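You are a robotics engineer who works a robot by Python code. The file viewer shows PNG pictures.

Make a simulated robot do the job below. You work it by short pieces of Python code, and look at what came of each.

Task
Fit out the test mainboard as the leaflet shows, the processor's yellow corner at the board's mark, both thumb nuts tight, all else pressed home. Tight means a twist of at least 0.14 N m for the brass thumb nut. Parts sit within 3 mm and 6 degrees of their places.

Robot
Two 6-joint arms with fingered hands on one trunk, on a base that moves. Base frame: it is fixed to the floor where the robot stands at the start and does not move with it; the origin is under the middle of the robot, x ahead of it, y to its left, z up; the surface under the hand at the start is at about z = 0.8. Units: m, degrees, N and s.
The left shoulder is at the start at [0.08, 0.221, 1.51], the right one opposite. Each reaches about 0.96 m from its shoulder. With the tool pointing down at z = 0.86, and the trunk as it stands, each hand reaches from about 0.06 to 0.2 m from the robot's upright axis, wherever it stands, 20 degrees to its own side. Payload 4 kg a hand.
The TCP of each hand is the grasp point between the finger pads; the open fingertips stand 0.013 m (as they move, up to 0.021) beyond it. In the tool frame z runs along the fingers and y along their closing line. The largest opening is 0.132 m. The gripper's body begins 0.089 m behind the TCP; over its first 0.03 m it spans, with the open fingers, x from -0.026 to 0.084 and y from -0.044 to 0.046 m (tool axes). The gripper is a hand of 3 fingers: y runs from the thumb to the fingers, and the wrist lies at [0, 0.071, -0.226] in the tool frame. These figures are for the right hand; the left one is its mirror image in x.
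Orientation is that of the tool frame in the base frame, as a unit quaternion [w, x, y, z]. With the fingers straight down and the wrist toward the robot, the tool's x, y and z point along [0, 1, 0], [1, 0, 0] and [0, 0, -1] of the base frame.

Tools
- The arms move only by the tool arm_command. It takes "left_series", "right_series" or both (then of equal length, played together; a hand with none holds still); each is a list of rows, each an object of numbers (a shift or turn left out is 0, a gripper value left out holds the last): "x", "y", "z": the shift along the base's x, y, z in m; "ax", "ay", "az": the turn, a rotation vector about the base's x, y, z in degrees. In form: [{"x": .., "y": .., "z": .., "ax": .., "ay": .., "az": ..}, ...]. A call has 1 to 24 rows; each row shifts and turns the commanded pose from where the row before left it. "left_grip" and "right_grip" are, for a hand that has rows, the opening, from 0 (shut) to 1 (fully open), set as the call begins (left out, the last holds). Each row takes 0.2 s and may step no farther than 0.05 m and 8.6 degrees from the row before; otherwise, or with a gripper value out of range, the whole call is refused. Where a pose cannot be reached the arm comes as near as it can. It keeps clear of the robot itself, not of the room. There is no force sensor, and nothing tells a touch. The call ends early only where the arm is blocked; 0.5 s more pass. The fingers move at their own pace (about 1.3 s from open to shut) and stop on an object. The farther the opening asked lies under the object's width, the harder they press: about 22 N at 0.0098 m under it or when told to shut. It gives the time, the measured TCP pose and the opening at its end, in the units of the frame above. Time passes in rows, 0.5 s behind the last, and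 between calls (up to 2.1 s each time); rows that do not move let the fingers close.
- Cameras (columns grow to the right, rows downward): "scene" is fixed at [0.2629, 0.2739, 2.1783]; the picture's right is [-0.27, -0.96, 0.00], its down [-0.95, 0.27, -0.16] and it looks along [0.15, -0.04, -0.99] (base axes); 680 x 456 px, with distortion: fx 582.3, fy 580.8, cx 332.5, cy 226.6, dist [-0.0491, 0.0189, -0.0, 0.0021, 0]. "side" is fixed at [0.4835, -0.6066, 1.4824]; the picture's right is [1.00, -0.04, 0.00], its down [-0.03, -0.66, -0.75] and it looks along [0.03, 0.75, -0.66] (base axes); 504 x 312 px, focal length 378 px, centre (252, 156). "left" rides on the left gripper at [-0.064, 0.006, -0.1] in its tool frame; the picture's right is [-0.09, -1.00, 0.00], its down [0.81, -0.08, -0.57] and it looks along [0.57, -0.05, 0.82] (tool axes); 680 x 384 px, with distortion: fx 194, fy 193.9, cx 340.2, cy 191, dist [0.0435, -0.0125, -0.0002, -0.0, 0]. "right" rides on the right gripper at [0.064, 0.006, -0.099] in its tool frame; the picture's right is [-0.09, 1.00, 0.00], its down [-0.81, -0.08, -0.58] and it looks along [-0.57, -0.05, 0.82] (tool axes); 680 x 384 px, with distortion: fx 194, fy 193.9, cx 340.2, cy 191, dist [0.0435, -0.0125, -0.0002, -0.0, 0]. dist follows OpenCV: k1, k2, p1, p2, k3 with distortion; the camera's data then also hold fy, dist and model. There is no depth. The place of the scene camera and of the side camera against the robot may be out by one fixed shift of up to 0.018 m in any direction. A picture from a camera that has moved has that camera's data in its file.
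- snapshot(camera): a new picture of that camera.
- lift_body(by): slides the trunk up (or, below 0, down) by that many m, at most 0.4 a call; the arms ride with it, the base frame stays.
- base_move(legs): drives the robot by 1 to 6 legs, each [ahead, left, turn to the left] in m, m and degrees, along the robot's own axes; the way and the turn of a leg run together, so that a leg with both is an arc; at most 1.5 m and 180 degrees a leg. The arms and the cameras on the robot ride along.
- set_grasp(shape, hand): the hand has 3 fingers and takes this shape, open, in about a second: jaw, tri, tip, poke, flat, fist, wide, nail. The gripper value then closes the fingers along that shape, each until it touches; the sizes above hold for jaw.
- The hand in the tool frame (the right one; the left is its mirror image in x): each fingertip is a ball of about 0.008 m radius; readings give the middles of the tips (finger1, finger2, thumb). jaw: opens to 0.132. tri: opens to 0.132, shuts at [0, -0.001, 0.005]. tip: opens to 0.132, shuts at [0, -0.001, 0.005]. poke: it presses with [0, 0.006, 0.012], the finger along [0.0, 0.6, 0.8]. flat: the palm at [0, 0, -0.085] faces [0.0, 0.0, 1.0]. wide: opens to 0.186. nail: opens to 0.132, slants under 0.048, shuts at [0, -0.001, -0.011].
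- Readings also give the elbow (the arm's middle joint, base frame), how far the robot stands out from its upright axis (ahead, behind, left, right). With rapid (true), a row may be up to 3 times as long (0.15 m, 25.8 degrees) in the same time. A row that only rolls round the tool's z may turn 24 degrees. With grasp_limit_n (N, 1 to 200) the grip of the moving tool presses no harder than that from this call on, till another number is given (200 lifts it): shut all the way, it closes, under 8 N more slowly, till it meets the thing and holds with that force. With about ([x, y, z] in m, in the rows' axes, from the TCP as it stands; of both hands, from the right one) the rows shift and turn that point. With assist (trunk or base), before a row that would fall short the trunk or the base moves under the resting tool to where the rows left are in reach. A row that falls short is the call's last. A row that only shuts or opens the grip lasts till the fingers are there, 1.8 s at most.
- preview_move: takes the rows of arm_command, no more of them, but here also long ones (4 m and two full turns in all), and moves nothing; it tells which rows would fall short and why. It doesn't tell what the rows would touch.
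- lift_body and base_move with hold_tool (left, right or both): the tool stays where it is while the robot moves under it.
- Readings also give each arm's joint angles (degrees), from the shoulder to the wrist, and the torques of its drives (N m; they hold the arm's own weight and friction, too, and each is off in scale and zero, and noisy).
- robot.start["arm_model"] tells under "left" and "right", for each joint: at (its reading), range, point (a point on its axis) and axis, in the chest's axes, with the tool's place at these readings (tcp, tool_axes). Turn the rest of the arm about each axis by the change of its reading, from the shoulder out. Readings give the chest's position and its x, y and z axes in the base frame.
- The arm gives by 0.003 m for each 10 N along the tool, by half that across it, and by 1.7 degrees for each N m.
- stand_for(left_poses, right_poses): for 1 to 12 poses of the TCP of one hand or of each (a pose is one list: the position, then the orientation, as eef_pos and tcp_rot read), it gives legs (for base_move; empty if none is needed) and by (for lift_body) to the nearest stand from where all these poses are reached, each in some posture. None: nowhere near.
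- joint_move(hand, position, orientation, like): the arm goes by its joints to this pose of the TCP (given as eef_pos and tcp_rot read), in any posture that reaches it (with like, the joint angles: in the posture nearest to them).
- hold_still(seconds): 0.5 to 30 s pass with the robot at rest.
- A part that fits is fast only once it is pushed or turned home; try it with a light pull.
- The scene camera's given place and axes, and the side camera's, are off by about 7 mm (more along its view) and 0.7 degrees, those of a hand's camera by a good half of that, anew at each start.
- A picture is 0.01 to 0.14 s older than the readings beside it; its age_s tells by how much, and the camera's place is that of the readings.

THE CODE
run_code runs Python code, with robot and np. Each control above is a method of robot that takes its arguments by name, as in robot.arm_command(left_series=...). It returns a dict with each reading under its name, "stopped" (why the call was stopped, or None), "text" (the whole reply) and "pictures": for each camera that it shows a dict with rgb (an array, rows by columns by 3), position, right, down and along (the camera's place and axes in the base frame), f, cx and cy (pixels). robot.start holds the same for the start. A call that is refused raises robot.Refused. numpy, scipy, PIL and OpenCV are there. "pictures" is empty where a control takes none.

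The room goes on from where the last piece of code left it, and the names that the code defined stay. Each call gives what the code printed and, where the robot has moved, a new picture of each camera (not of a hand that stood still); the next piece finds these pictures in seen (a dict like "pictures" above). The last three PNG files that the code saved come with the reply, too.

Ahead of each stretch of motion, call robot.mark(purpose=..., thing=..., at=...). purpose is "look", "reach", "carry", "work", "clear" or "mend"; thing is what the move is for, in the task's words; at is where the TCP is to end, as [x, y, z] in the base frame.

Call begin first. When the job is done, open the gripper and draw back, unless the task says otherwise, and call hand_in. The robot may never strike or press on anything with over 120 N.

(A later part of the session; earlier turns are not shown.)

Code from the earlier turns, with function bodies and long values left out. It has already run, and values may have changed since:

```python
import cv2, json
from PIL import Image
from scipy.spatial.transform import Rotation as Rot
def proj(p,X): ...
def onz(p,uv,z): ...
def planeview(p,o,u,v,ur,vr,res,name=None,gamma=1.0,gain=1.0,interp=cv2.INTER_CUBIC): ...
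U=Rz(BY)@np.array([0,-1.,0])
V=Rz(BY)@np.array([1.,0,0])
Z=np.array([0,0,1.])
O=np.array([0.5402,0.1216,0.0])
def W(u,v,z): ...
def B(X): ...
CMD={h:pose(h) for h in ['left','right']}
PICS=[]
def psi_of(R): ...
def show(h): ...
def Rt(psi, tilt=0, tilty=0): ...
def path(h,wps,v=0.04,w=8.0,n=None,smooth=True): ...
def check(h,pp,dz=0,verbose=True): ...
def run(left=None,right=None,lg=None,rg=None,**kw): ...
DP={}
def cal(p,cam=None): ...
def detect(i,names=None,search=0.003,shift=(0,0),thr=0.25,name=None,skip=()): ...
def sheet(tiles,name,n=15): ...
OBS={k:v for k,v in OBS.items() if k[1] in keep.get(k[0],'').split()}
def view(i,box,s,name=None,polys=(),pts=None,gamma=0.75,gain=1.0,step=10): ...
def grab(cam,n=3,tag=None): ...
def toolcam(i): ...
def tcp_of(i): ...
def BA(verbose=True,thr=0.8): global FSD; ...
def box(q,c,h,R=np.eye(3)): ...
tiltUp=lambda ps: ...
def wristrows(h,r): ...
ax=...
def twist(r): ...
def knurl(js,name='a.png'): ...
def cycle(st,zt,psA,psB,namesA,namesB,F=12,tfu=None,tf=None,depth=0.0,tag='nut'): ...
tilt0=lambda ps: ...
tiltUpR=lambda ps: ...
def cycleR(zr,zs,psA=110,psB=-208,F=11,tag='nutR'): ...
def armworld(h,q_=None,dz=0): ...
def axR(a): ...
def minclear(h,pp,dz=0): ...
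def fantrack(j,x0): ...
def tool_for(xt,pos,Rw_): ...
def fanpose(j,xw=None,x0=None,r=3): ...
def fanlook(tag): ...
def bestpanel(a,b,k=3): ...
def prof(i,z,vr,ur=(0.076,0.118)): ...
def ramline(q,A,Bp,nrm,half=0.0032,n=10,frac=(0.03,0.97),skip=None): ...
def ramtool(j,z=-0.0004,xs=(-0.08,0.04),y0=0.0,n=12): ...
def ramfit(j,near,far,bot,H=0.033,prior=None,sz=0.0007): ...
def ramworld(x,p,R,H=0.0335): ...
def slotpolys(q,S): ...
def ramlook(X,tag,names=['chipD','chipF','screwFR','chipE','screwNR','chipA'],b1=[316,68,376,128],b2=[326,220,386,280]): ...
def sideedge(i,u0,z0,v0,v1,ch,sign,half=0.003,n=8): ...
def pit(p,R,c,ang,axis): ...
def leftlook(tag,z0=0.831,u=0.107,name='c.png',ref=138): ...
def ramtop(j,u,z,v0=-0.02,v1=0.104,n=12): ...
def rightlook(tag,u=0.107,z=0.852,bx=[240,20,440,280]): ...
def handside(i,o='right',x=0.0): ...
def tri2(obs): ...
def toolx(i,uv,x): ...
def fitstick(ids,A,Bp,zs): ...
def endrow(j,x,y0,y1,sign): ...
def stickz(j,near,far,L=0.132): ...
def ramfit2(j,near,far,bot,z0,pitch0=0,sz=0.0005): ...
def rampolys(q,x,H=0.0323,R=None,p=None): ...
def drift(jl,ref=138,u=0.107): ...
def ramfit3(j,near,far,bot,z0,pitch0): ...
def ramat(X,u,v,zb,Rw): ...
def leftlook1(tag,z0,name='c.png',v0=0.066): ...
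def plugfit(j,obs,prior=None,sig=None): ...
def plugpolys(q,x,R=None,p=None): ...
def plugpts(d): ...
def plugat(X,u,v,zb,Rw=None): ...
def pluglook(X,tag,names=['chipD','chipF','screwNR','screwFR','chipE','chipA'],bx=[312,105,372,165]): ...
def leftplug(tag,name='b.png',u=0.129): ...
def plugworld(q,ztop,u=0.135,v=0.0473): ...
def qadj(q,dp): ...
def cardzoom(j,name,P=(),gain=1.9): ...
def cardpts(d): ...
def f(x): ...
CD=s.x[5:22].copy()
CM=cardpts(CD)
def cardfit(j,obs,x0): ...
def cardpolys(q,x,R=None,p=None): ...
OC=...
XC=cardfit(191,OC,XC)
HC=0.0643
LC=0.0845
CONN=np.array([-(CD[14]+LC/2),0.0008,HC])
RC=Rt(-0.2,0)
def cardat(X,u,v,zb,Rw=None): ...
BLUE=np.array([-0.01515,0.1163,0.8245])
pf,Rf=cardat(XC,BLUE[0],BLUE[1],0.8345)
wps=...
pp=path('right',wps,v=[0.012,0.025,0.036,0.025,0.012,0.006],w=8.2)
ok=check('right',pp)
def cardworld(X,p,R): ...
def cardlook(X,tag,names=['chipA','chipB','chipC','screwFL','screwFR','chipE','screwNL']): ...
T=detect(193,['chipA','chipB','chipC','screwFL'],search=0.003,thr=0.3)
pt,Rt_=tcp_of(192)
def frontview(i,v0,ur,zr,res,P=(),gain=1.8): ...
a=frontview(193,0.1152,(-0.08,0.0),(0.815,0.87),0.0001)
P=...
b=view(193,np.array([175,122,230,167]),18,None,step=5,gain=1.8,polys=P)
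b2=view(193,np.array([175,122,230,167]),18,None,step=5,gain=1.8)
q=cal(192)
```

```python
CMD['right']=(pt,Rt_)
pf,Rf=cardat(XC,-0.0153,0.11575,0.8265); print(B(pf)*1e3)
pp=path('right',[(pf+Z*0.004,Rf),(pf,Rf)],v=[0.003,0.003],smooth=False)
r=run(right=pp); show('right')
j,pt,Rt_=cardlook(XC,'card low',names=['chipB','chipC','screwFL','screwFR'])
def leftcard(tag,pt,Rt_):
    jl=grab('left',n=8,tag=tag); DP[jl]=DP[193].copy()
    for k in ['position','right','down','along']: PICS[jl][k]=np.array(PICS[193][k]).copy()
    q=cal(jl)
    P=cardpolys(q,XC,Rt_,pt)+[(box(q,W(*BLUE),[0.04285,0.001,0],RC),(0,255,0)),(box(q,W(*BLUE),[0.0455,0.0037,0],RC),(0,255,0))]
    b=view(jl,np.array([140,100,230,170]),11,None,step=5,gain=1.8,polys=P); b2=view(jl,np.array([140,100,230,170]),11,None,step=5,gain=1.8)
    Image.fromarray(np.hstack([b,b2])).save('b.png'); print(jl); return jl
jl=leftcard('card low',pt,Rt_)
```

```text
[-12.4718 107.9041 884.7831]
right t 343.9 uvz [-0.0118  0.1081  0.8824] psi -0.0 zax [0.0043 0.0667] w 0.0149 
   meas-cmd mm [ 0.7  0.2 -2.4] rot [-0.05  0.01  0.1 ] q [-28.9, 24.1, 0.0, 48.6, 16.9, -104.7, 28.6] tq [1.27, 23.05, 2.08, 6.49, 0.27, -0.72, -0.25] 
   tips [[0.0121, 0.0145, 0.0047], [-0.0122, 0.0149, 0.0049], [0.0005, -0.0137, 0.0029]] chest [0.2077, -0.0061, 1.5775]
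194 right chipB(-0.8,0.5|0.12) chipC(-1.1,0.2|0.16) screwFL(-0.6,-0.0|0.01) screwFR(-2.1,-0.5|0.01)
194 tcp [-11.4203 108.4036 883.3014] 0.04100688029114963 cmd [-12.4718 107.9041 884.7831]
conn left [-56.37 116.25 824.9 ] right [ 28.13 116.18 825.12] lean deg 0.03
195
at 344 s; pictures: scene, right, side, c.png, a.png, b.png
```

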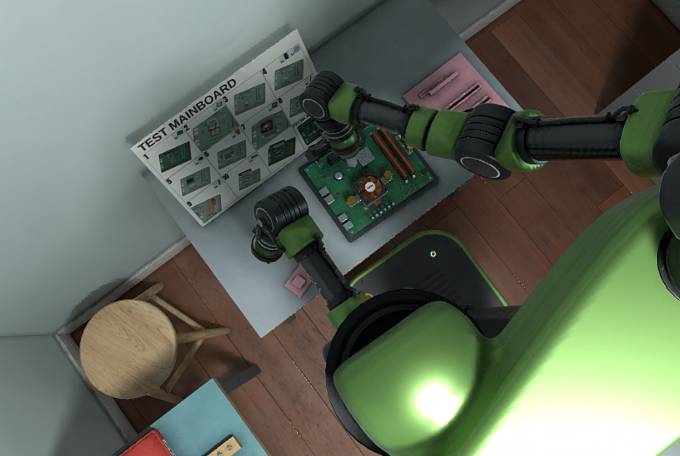

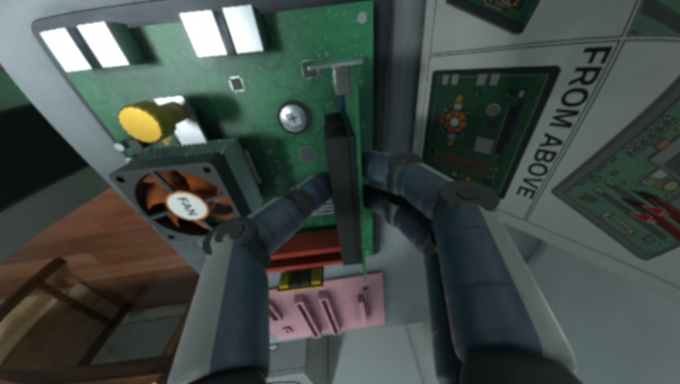

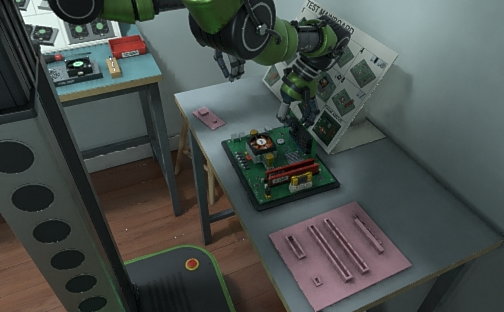

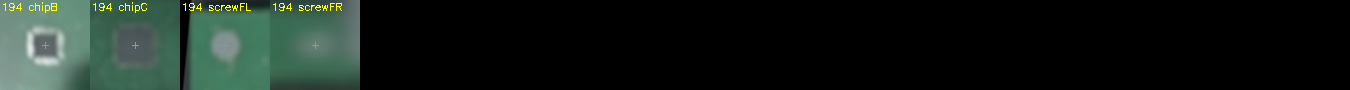

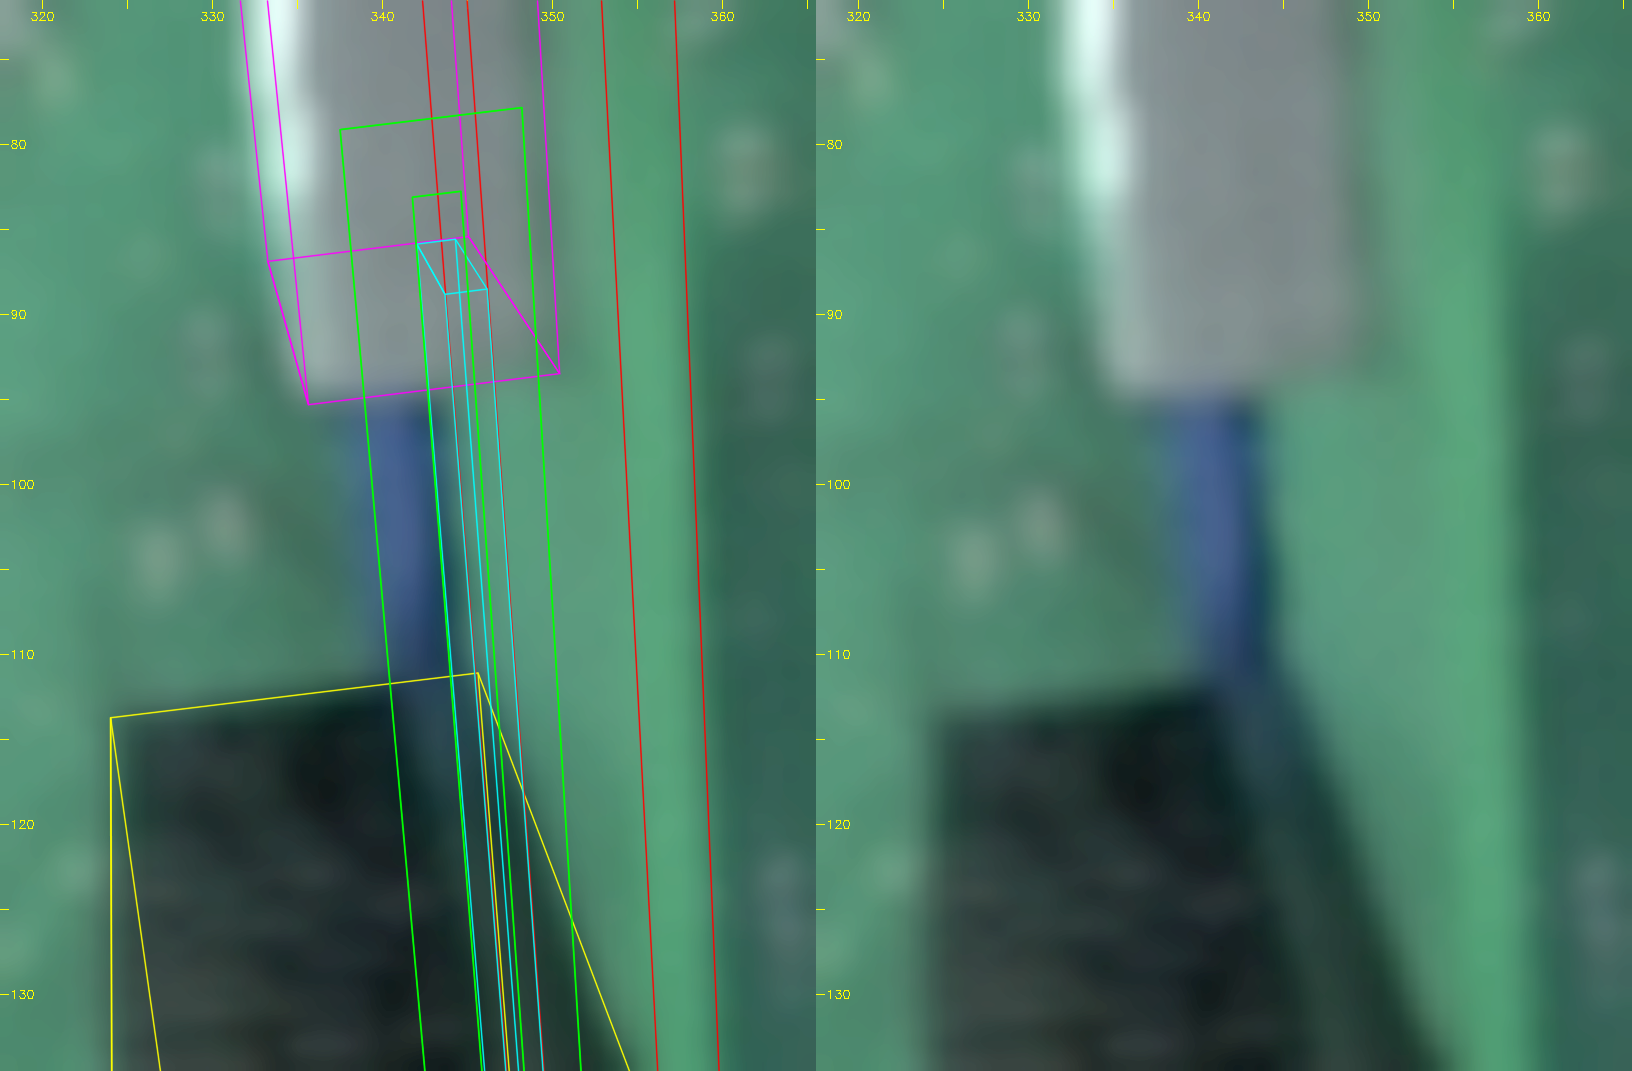

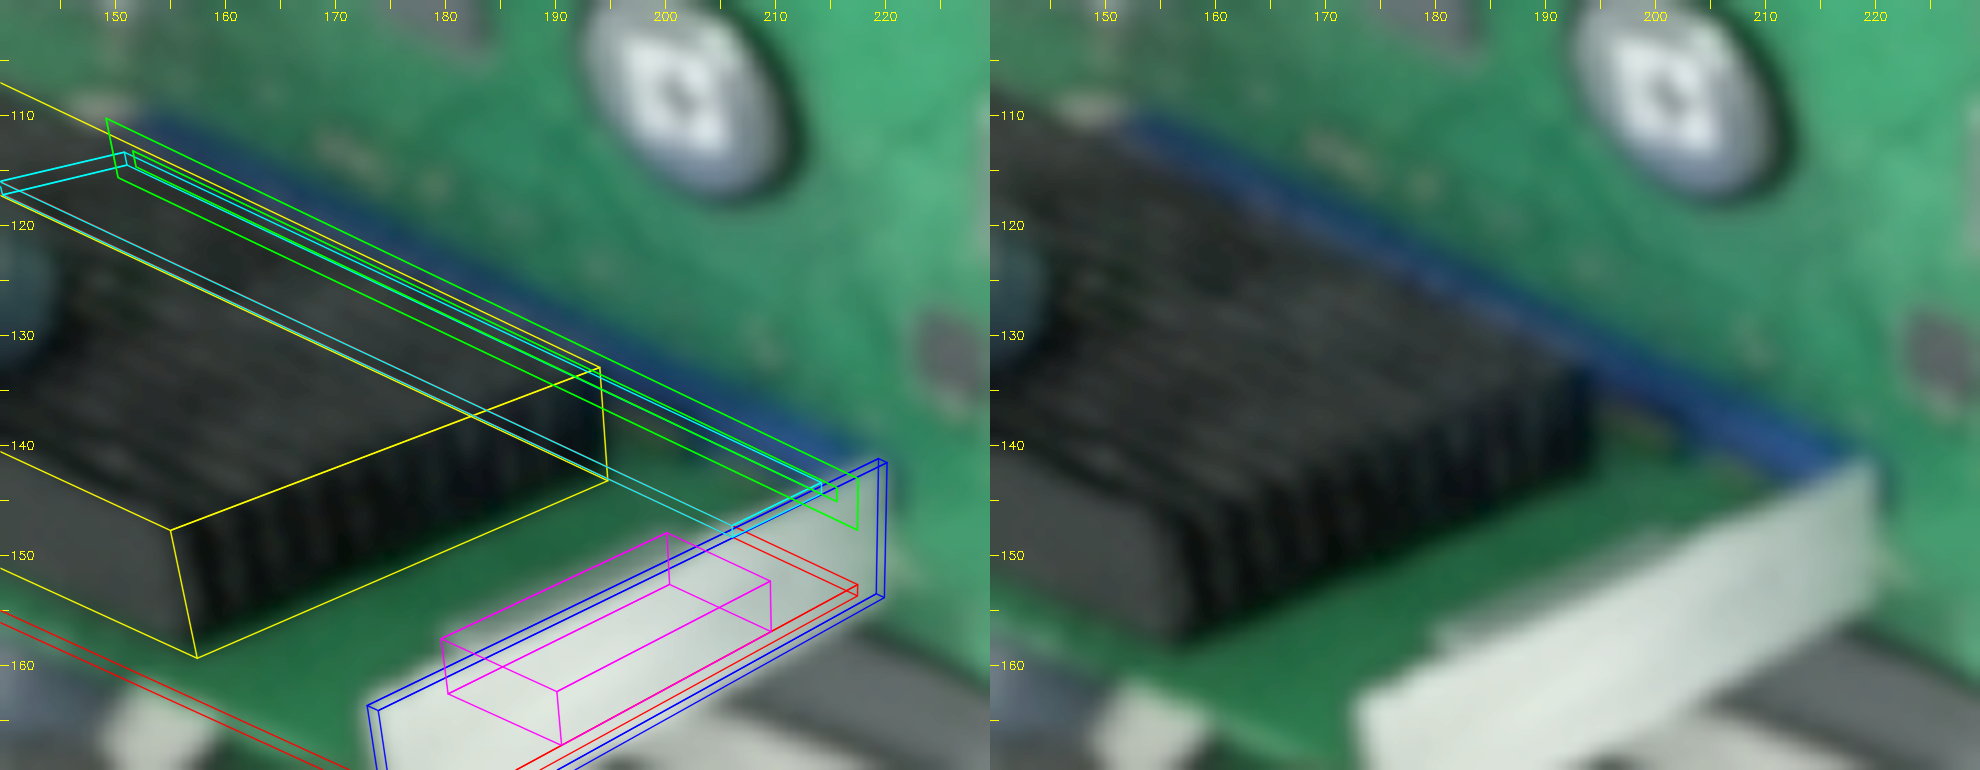

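```python
CMD['right']=(pt,Rt_)
pf,Rf=cardat(XC,-0.01535,0.11595,0.8253); print(B(pf)*1e3)
r=run(right=[(pf,Rf)]); show('right')
j,pt,Rt_=cardlook(XC,'card low2',names=['chipB','chipC','screwFL','screwFR'])
jl=leftcard('card low2',pt,Rt_)
```

```text
[-12.5218 108.1041 883.5831]
right t 344.3 uvz [-0.0121  0.1079  0.8823] psi -0.6 zax [0.0063 0.0678] w 0.0149 
   meas-cmd mm [ 0.5 -0.2 -1.3] rot [-0.1  -0.08 -0.47] q [-28.9, 24.1, 0.0, 48.6, 17.2, -104.6, 29.0] tq [2.33, 21.74, 2.73, 6.38, 0.42, -0.83, -0.23] 
   tips [[0.0121, 0.0145, 0.0047], [-0.0122, 0.0149, 0.0049], [0.0005, -0.0137, 0.0029]] chest [0.2077, -0.0061, 1.5775]
196 right chipB(-0.6,-0.1|0.11) chipC(-0.7,-0.4|0.17) screwFL(-0.3,-0.3|0.01) screwFR(-1.1,-1.1|0.02)
196 tcp [-11.7077 108.2966 883.212 ] -0.4178722617142796 cmd [-12.5218 108.1041 883.5831]
conn left [-56.54 116.5  824.77] right [ 27.95 115.76 825.06] lean deg 0.03
197
at 344 s; pictures: scene, side, c.png, a.png, b.png
```

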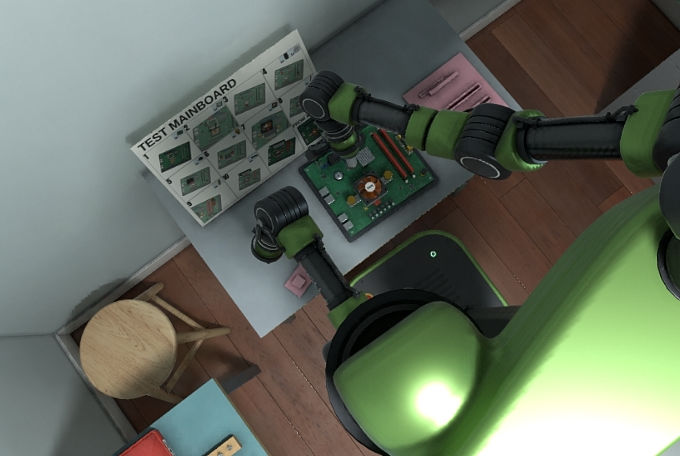

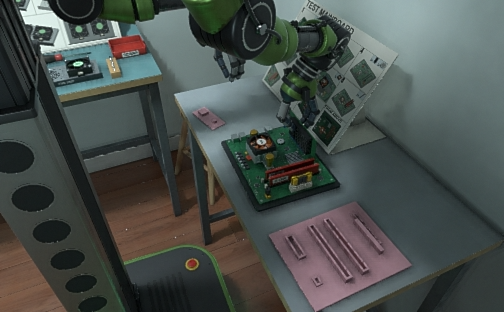

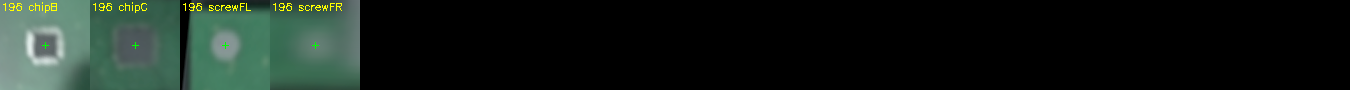

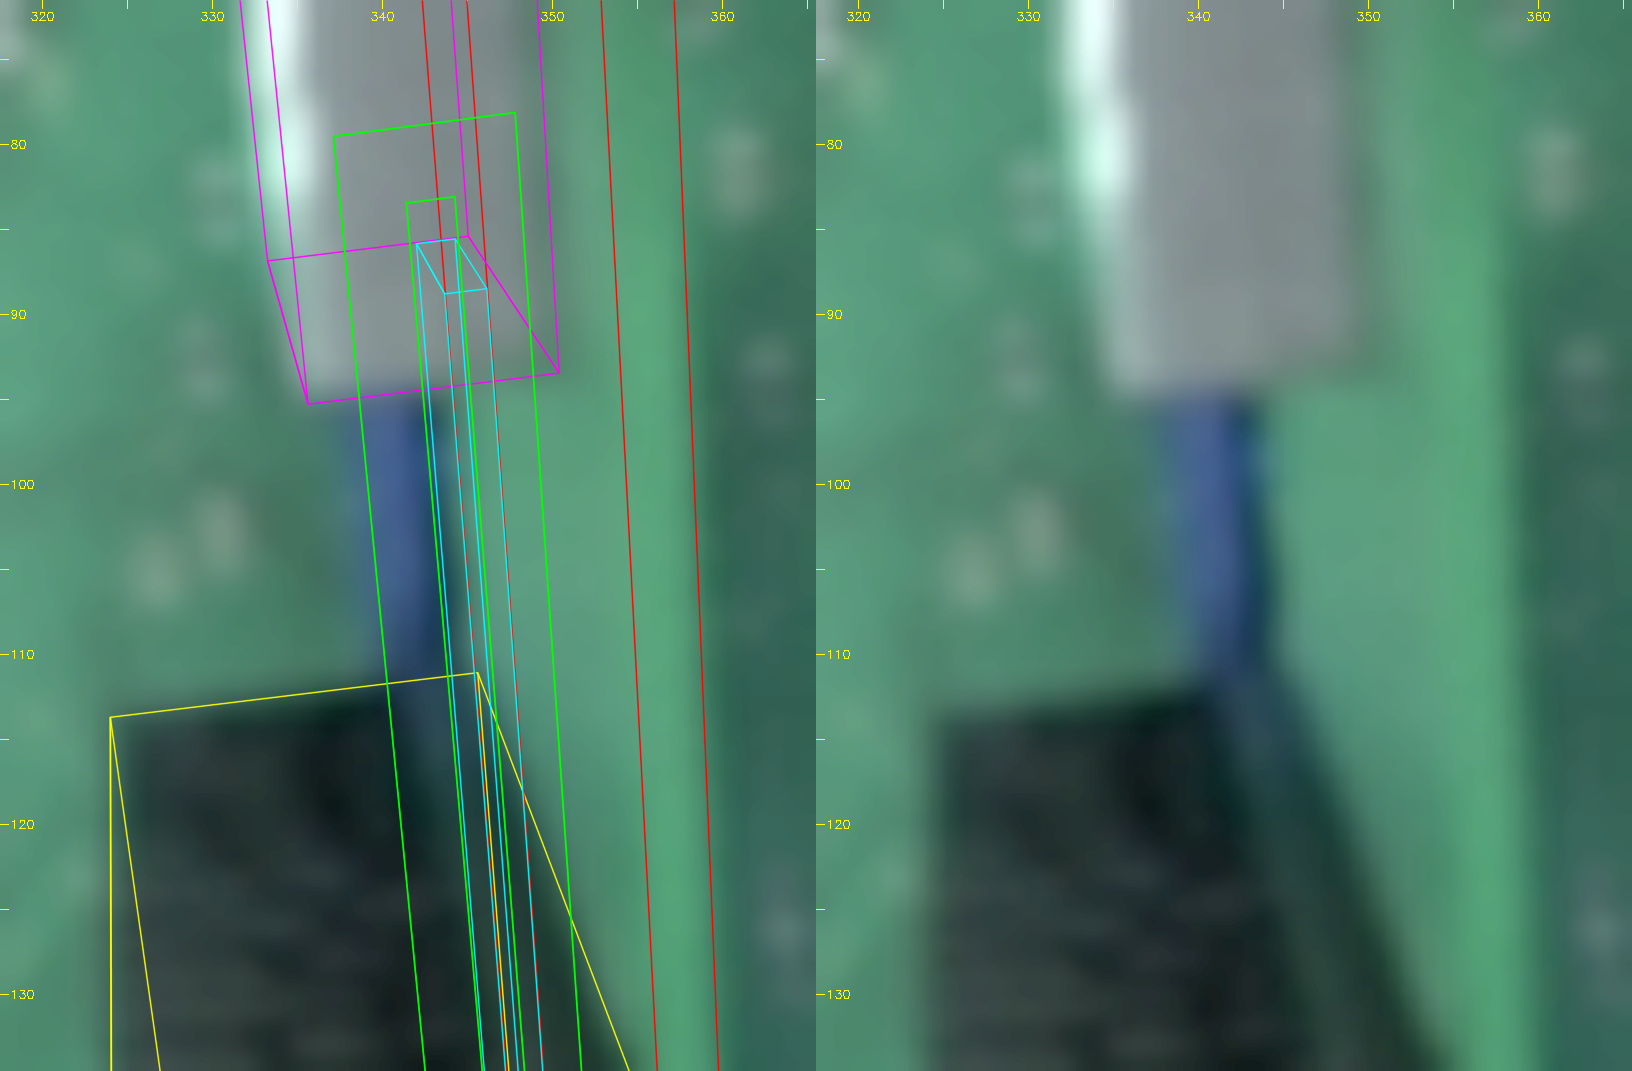

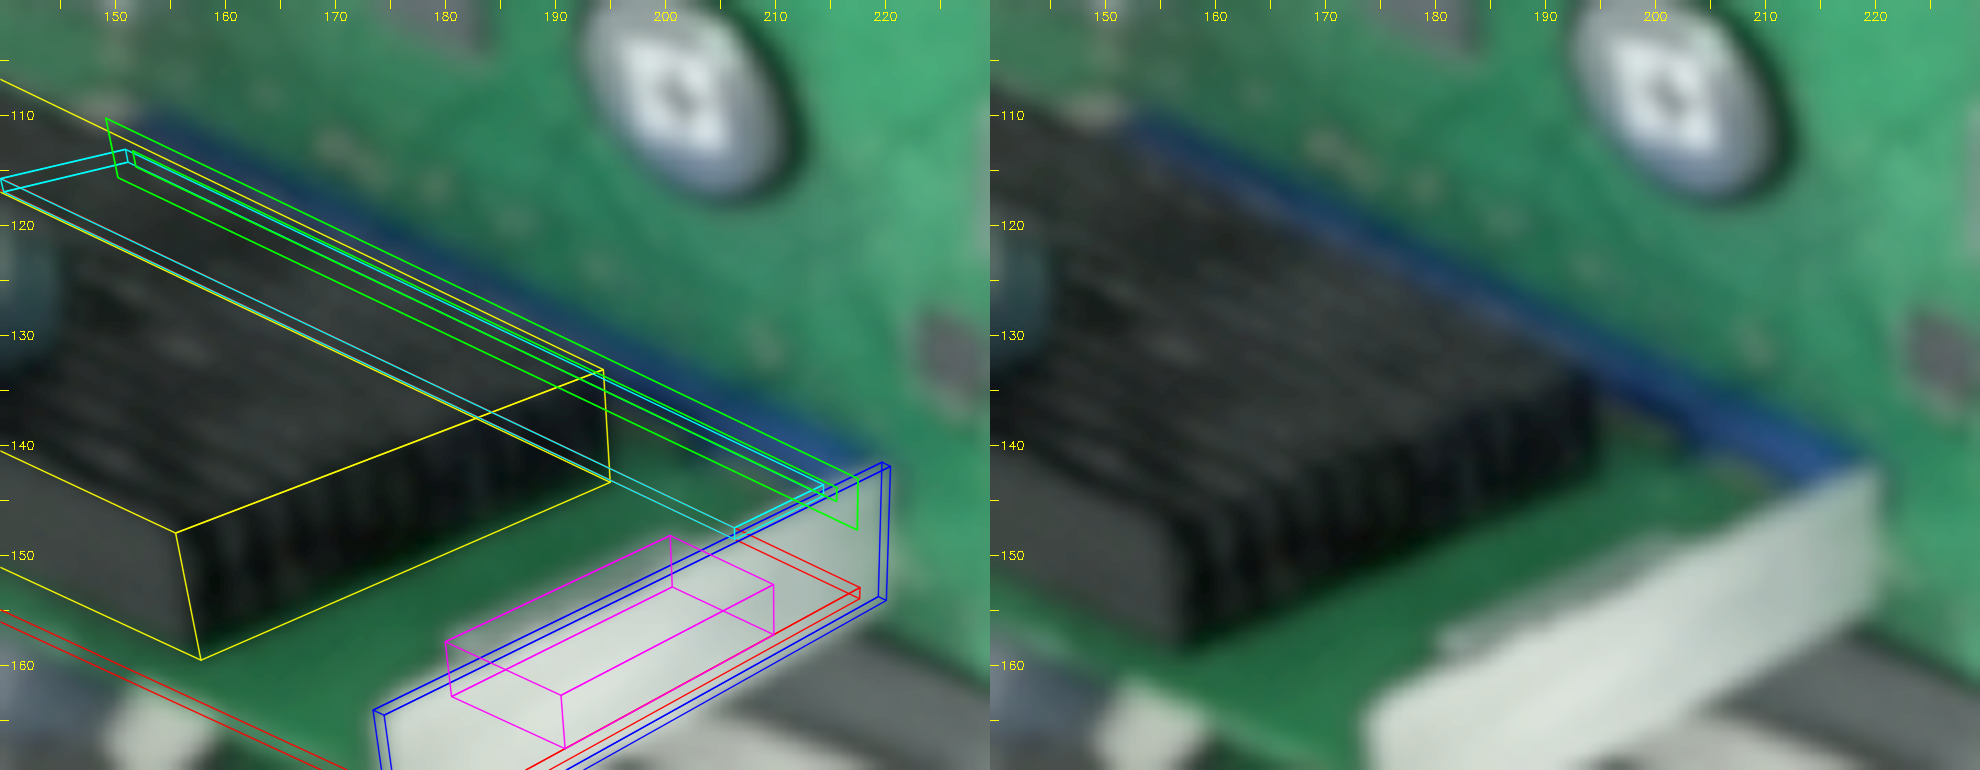

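```python
import matplotlib
matplotlib.use('Agg'); import matplotlib.pyplot as plt
fig,ax=plt.subplots(3,1,figsize=(11,11))
vs=np.linspace(0.110,0.122,121)
for i in (192,194,196):
    q=cal(i); im=q['rgb'].astype(np.float32); acc=0
    for u in np.linspace(-0.0445,-0.040,10):
        uv=proj(q,np.array([W(u,v,0.8245) for v in vs])).astype(np.float32)
        acc=acc+cv2.remap(im,uv[None,:,0],uv[None,:,1],cv2.INTER_CUBIC)[0]/10
    ax[0].plot(vs*1e3,acc@[0.3,0.59,0.11],label=str(i)); ax[1].plot(vs*1e3,acc[:,2]-acc[:,1],label=str(i))
for i in (86,124,122,0):
    q=cal(i); im=q['rgb'].astype(np.float32)
    for u0,ls in ((-0.04,'-'),(0.01,'--')):
        acc=0
        for u in np.linspace(u0,u0+0.01,20):
            uv=proj(q,np.array([W(u,v,0.8245) for v in vs])).astype(np.float32)
            acc=acc+cv2.remap(im,uv[None,:,0],uv[None,:,1],cv2.INTER_CUBIC)[0]/20
        ax[2].plot(vs*1e3,acc@[0.3,0.59,0.11],ls,label='%d %g'%(i,u0))
for a in ax: a.legend(); a.grid(); a.set_xticks(np.arange(110,123))
plt.tight_layout(); plt.savefig('a.png',dpi=90); plt.close()
```

```text
Traceback (most recent call last):
  File "code251", line 1, in <module>
    import matplotlib
ModuleNotFoundError: No module named 'matplotlib'
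at 344 s; pictures: none, as the robot has not moved
```

```python
vs=np.linspace(0.110,0.122,121)
def prof(i,u0,u1,n=12):
    q=cal(i); im=q['rgb'].astype(np.float32); acc=0
    for u in np.linspace(u0,u1,n):
        uv=proj(q,np.array([W(u,v,0.8245) for v in vs])).astype(np.float32)
        acc=acc+cv2.remap(im,uv[None,:,0],uv[None,:,1],cv2.INTER_CUBIC)[0]/n
    return acc@[0.3,0.59,0.11]
def plot(curves):
    im=np.full((450,1240,3),255,np.uint8); cols=[(200,0,0),(0,150,0),(0,0,220),(200,120,0),(150,0,150),(0,150,150),(0,0,0),(130,130,130)]
    for k in range(13): cv2.line(im,(20+k*100,0),(20+k*100,430),(210,210,210),1); cv2.putText(im,str(110+k),(5+k*100,445),0,0.45,(0,0,0),1)
    for n,(nm,y) in enumerate(curves):
        cv2.polylines(im,[np.c_[20+np.arange(121)*10,430-y*4].astype(np.int32)],False,cols[n],2,cv2.LINE_AA); cv2.putText(im,nm,(30+n*140,15),0,0.5,cols[n],1)
    return im
a=plot([(str(i),prof(i,-0.0445,-0.040)) for i in (192,194,196)])
b=plot([('%d %g'%(i,u),prof(i,u,u+0.01)) for i in (86,124,122,0) for u in (-0.04,0.005)])
Image.fromarray(np.vstack([a,b])).save('a.png')
```

```text
at 344 s; pictures: a.png
```

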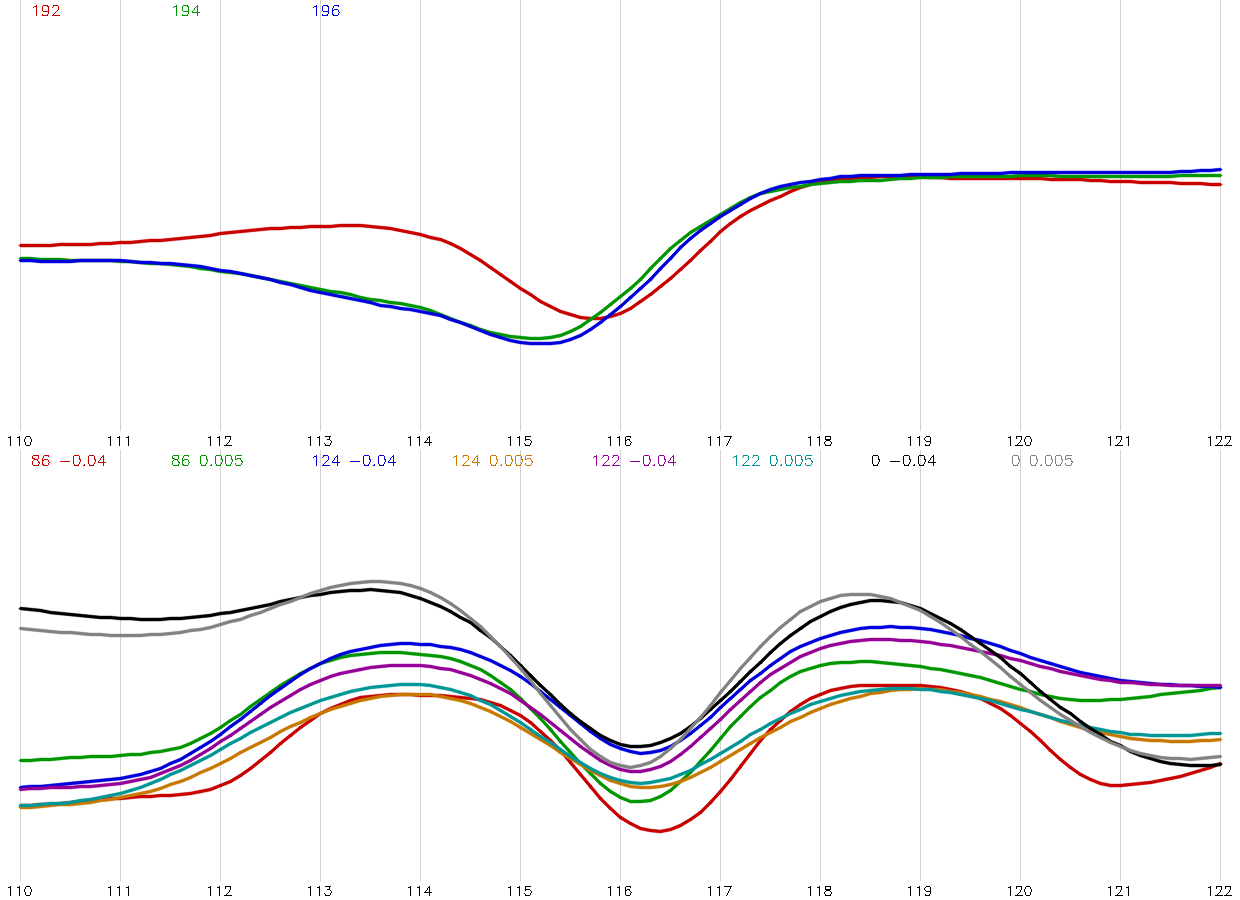

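```python
pc,Rc=CMD['right']
p1,R1=pit(pc-U*0.0008+Z*0.0002,Rc,pc,0.2,Z)
r=run(right=[(p1,R1)]); show('right')
j,pt,Rt_=cardlook(XC,'card low3',names=['chipB','chipC','screwFL','screwFR'])
jl=leftcard('card low3',pt,Rt_)
```

```text
right t 344.7 uvz [-0.0134  0.1091  0.8838] psi -0.6 zax [0.0063 0.0678] w 0.0149 
   meas-cmd mm [-0.1  1.   0. ] rot [-0.1  -0.08 -0.67] q [-29.0, 24.2, 0.0, 48.6, 17.3, -104.6, 29.2] tq [1.46, 22.9, 2.09, 6.99, 0.39, -0.97, -0.22] 
   tips [[0.0121, 0.0145, 0.0047], [-0.0122, 0.0149, 0.0049], [0.0005, -0.0137, 0.0029]] chest [0.2077, -0.0061, 1.5775]
198 right chipB(-0.3,-0.1|0.07) chipC(0.0,-0.0|0.11) screwFL(-0.3,0.4|0.01) screwFR(0.6,-0.2|0.01)
198 tcp [-12.4977 108.254  884.0266] -0.510977812479922 cmd [-13.3218 108.1013 883.7831]
conn left [-57.39 116.52 825.64] right [ 27.1  115.64 825.82] lean deg 0.04
199
at 345 s; pictures: scene, side, c.png, a.png, b.png
```

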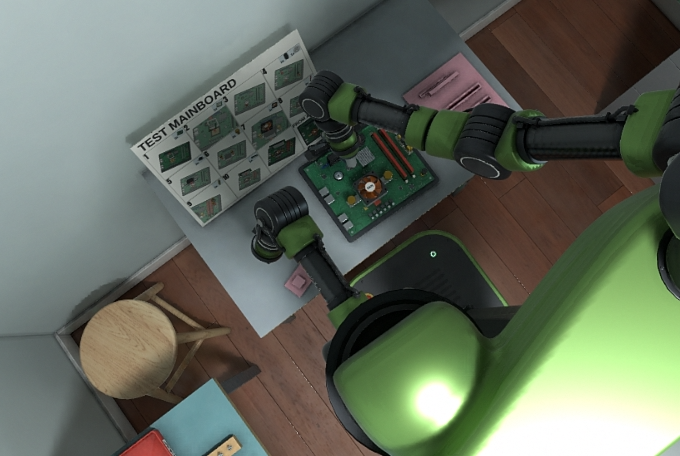

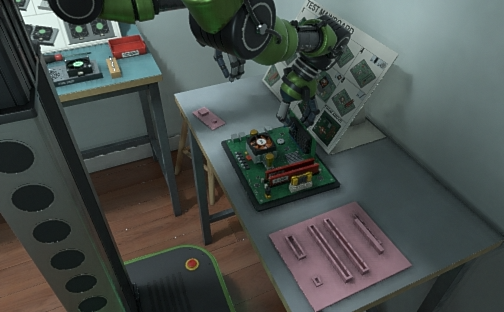

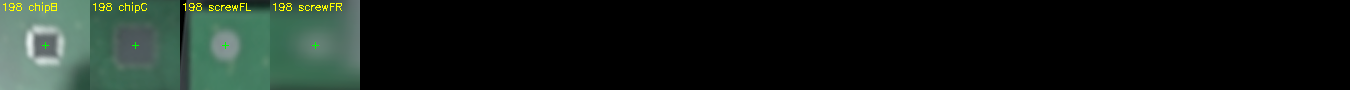

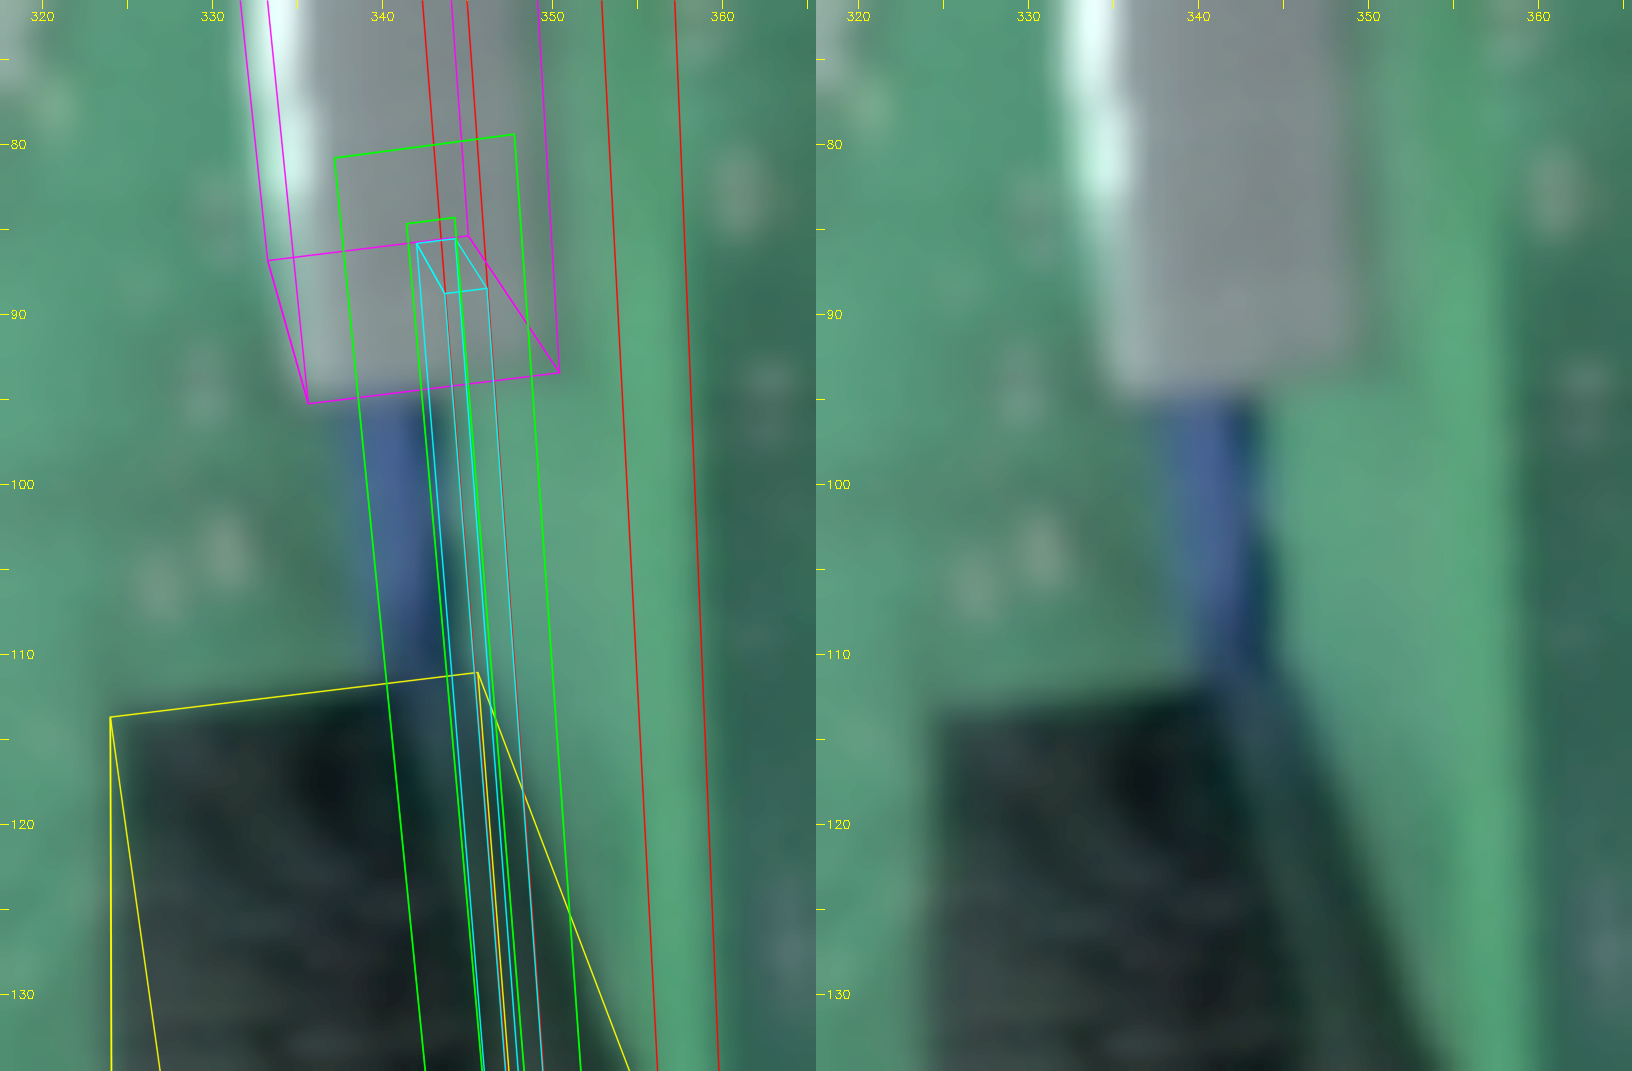

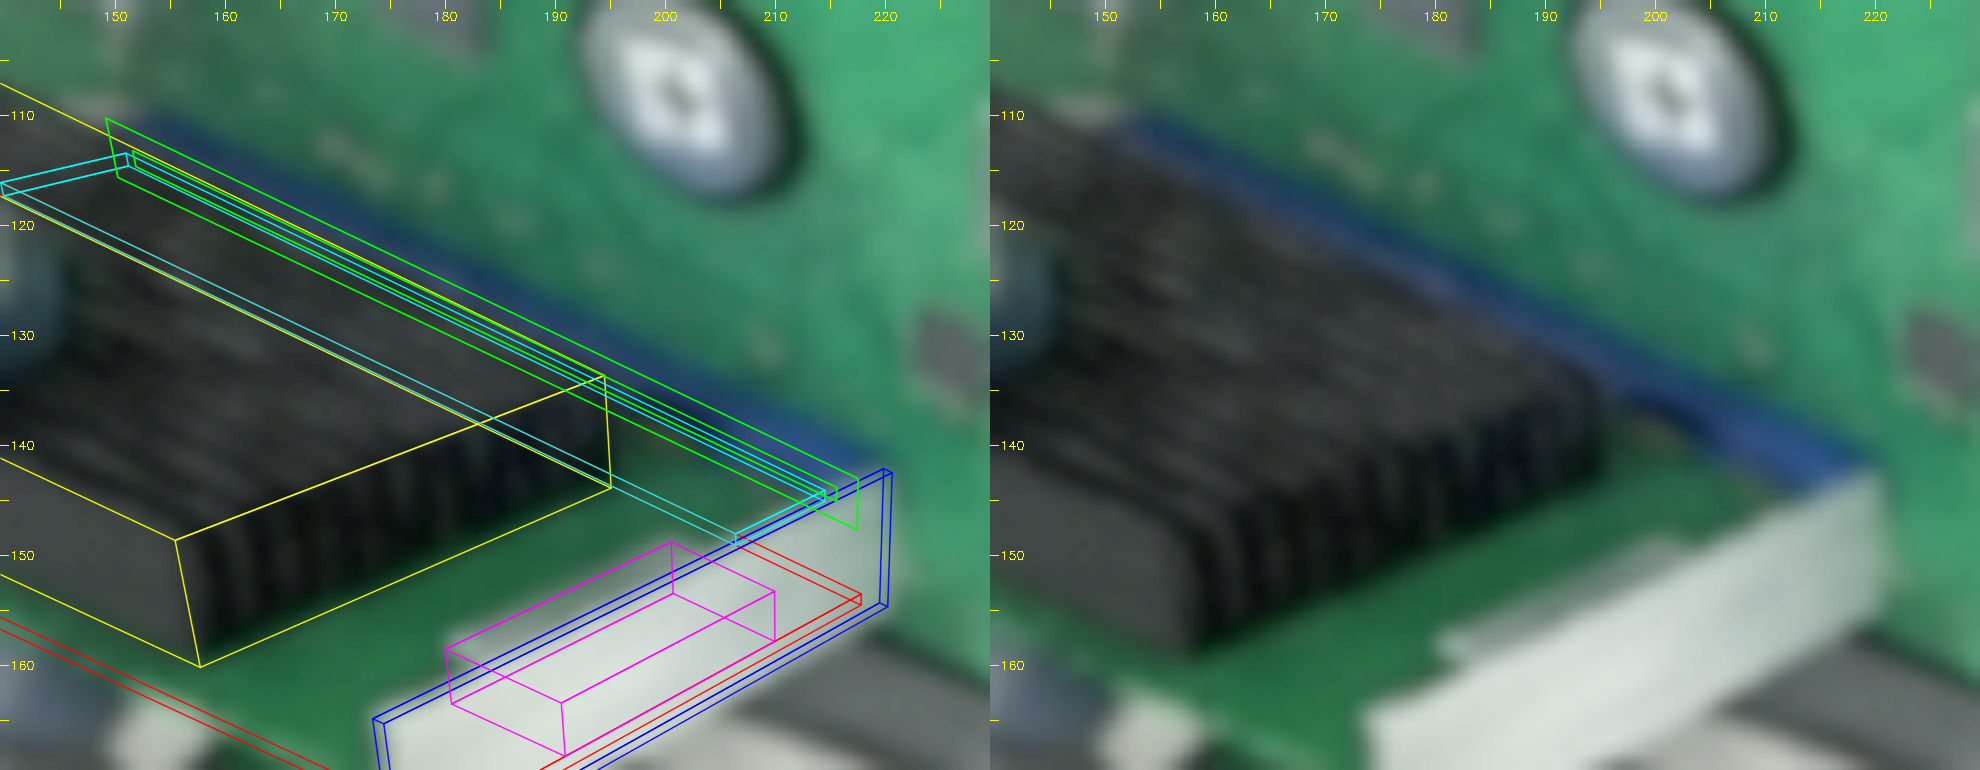

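```python
pc,Rc=CMD['right']
p1,R1=pit(pc-Z*0.0006,Rc,pc,0.2,Z)
p2=p1-Z*0.0045+V*0.0002
robot.mark(purpose='work',thing='graphics card',at=list(p2-Z*0.003))
r=run(right=[(p1,R1)]+[(p1+(p2-p1)*t,R1) for t in (0.33,0.66,1)]); show('right')
j,pt,Rt_=cardlook(XC,'card in',names=['chipB','chipC','screwFL','screwFR'])
jl=leftcard('card in',pt,Rt_)
cardzoom(j,'c.png',cardpolys(toolcam(j),XC))
```

```text
right t 345.7 uvz [-0.0141  0.1072  0.8821] psi -0.0 zax [0.0027 0.0655] w 0.0143 
   meas-cmd mm [-0.8 -1.1  3.4] rot [ 0.01  0.1  -0.29] q [-29.1, 24.7, 0.0, 47.2, 17.1, -104.0, 28.5] tq [1.2, 21.51, 2.09, 5.89, 0.24, 0.27, -0.28] 
   tips [[0.0112, 0.0135, 0.0051], [-0.0116, 0.0124, 0.0037], [0.0005, -0.0137, 0.0029]] chest [0.2071, -0.0071, 1.5781]
200 right chipB(-0.5,-0.8|0.07) chipC(0.0,-0.7|0.12) screwFL(-0.6,-0.1|0.01) screwFR(0.4,-0.5|0.05)
200 tcp [-13.2739 107.8819 881.6159] -0.020040276673086055 cmd [-13.3218 108.3013 878.6831]
conn left [-58.29 115.63 823.25] right [ 26.21 115.48 823.36] lean deg 0.16
201
at 346 s; pictures: scene, side, a.png, b.png, c.png
```

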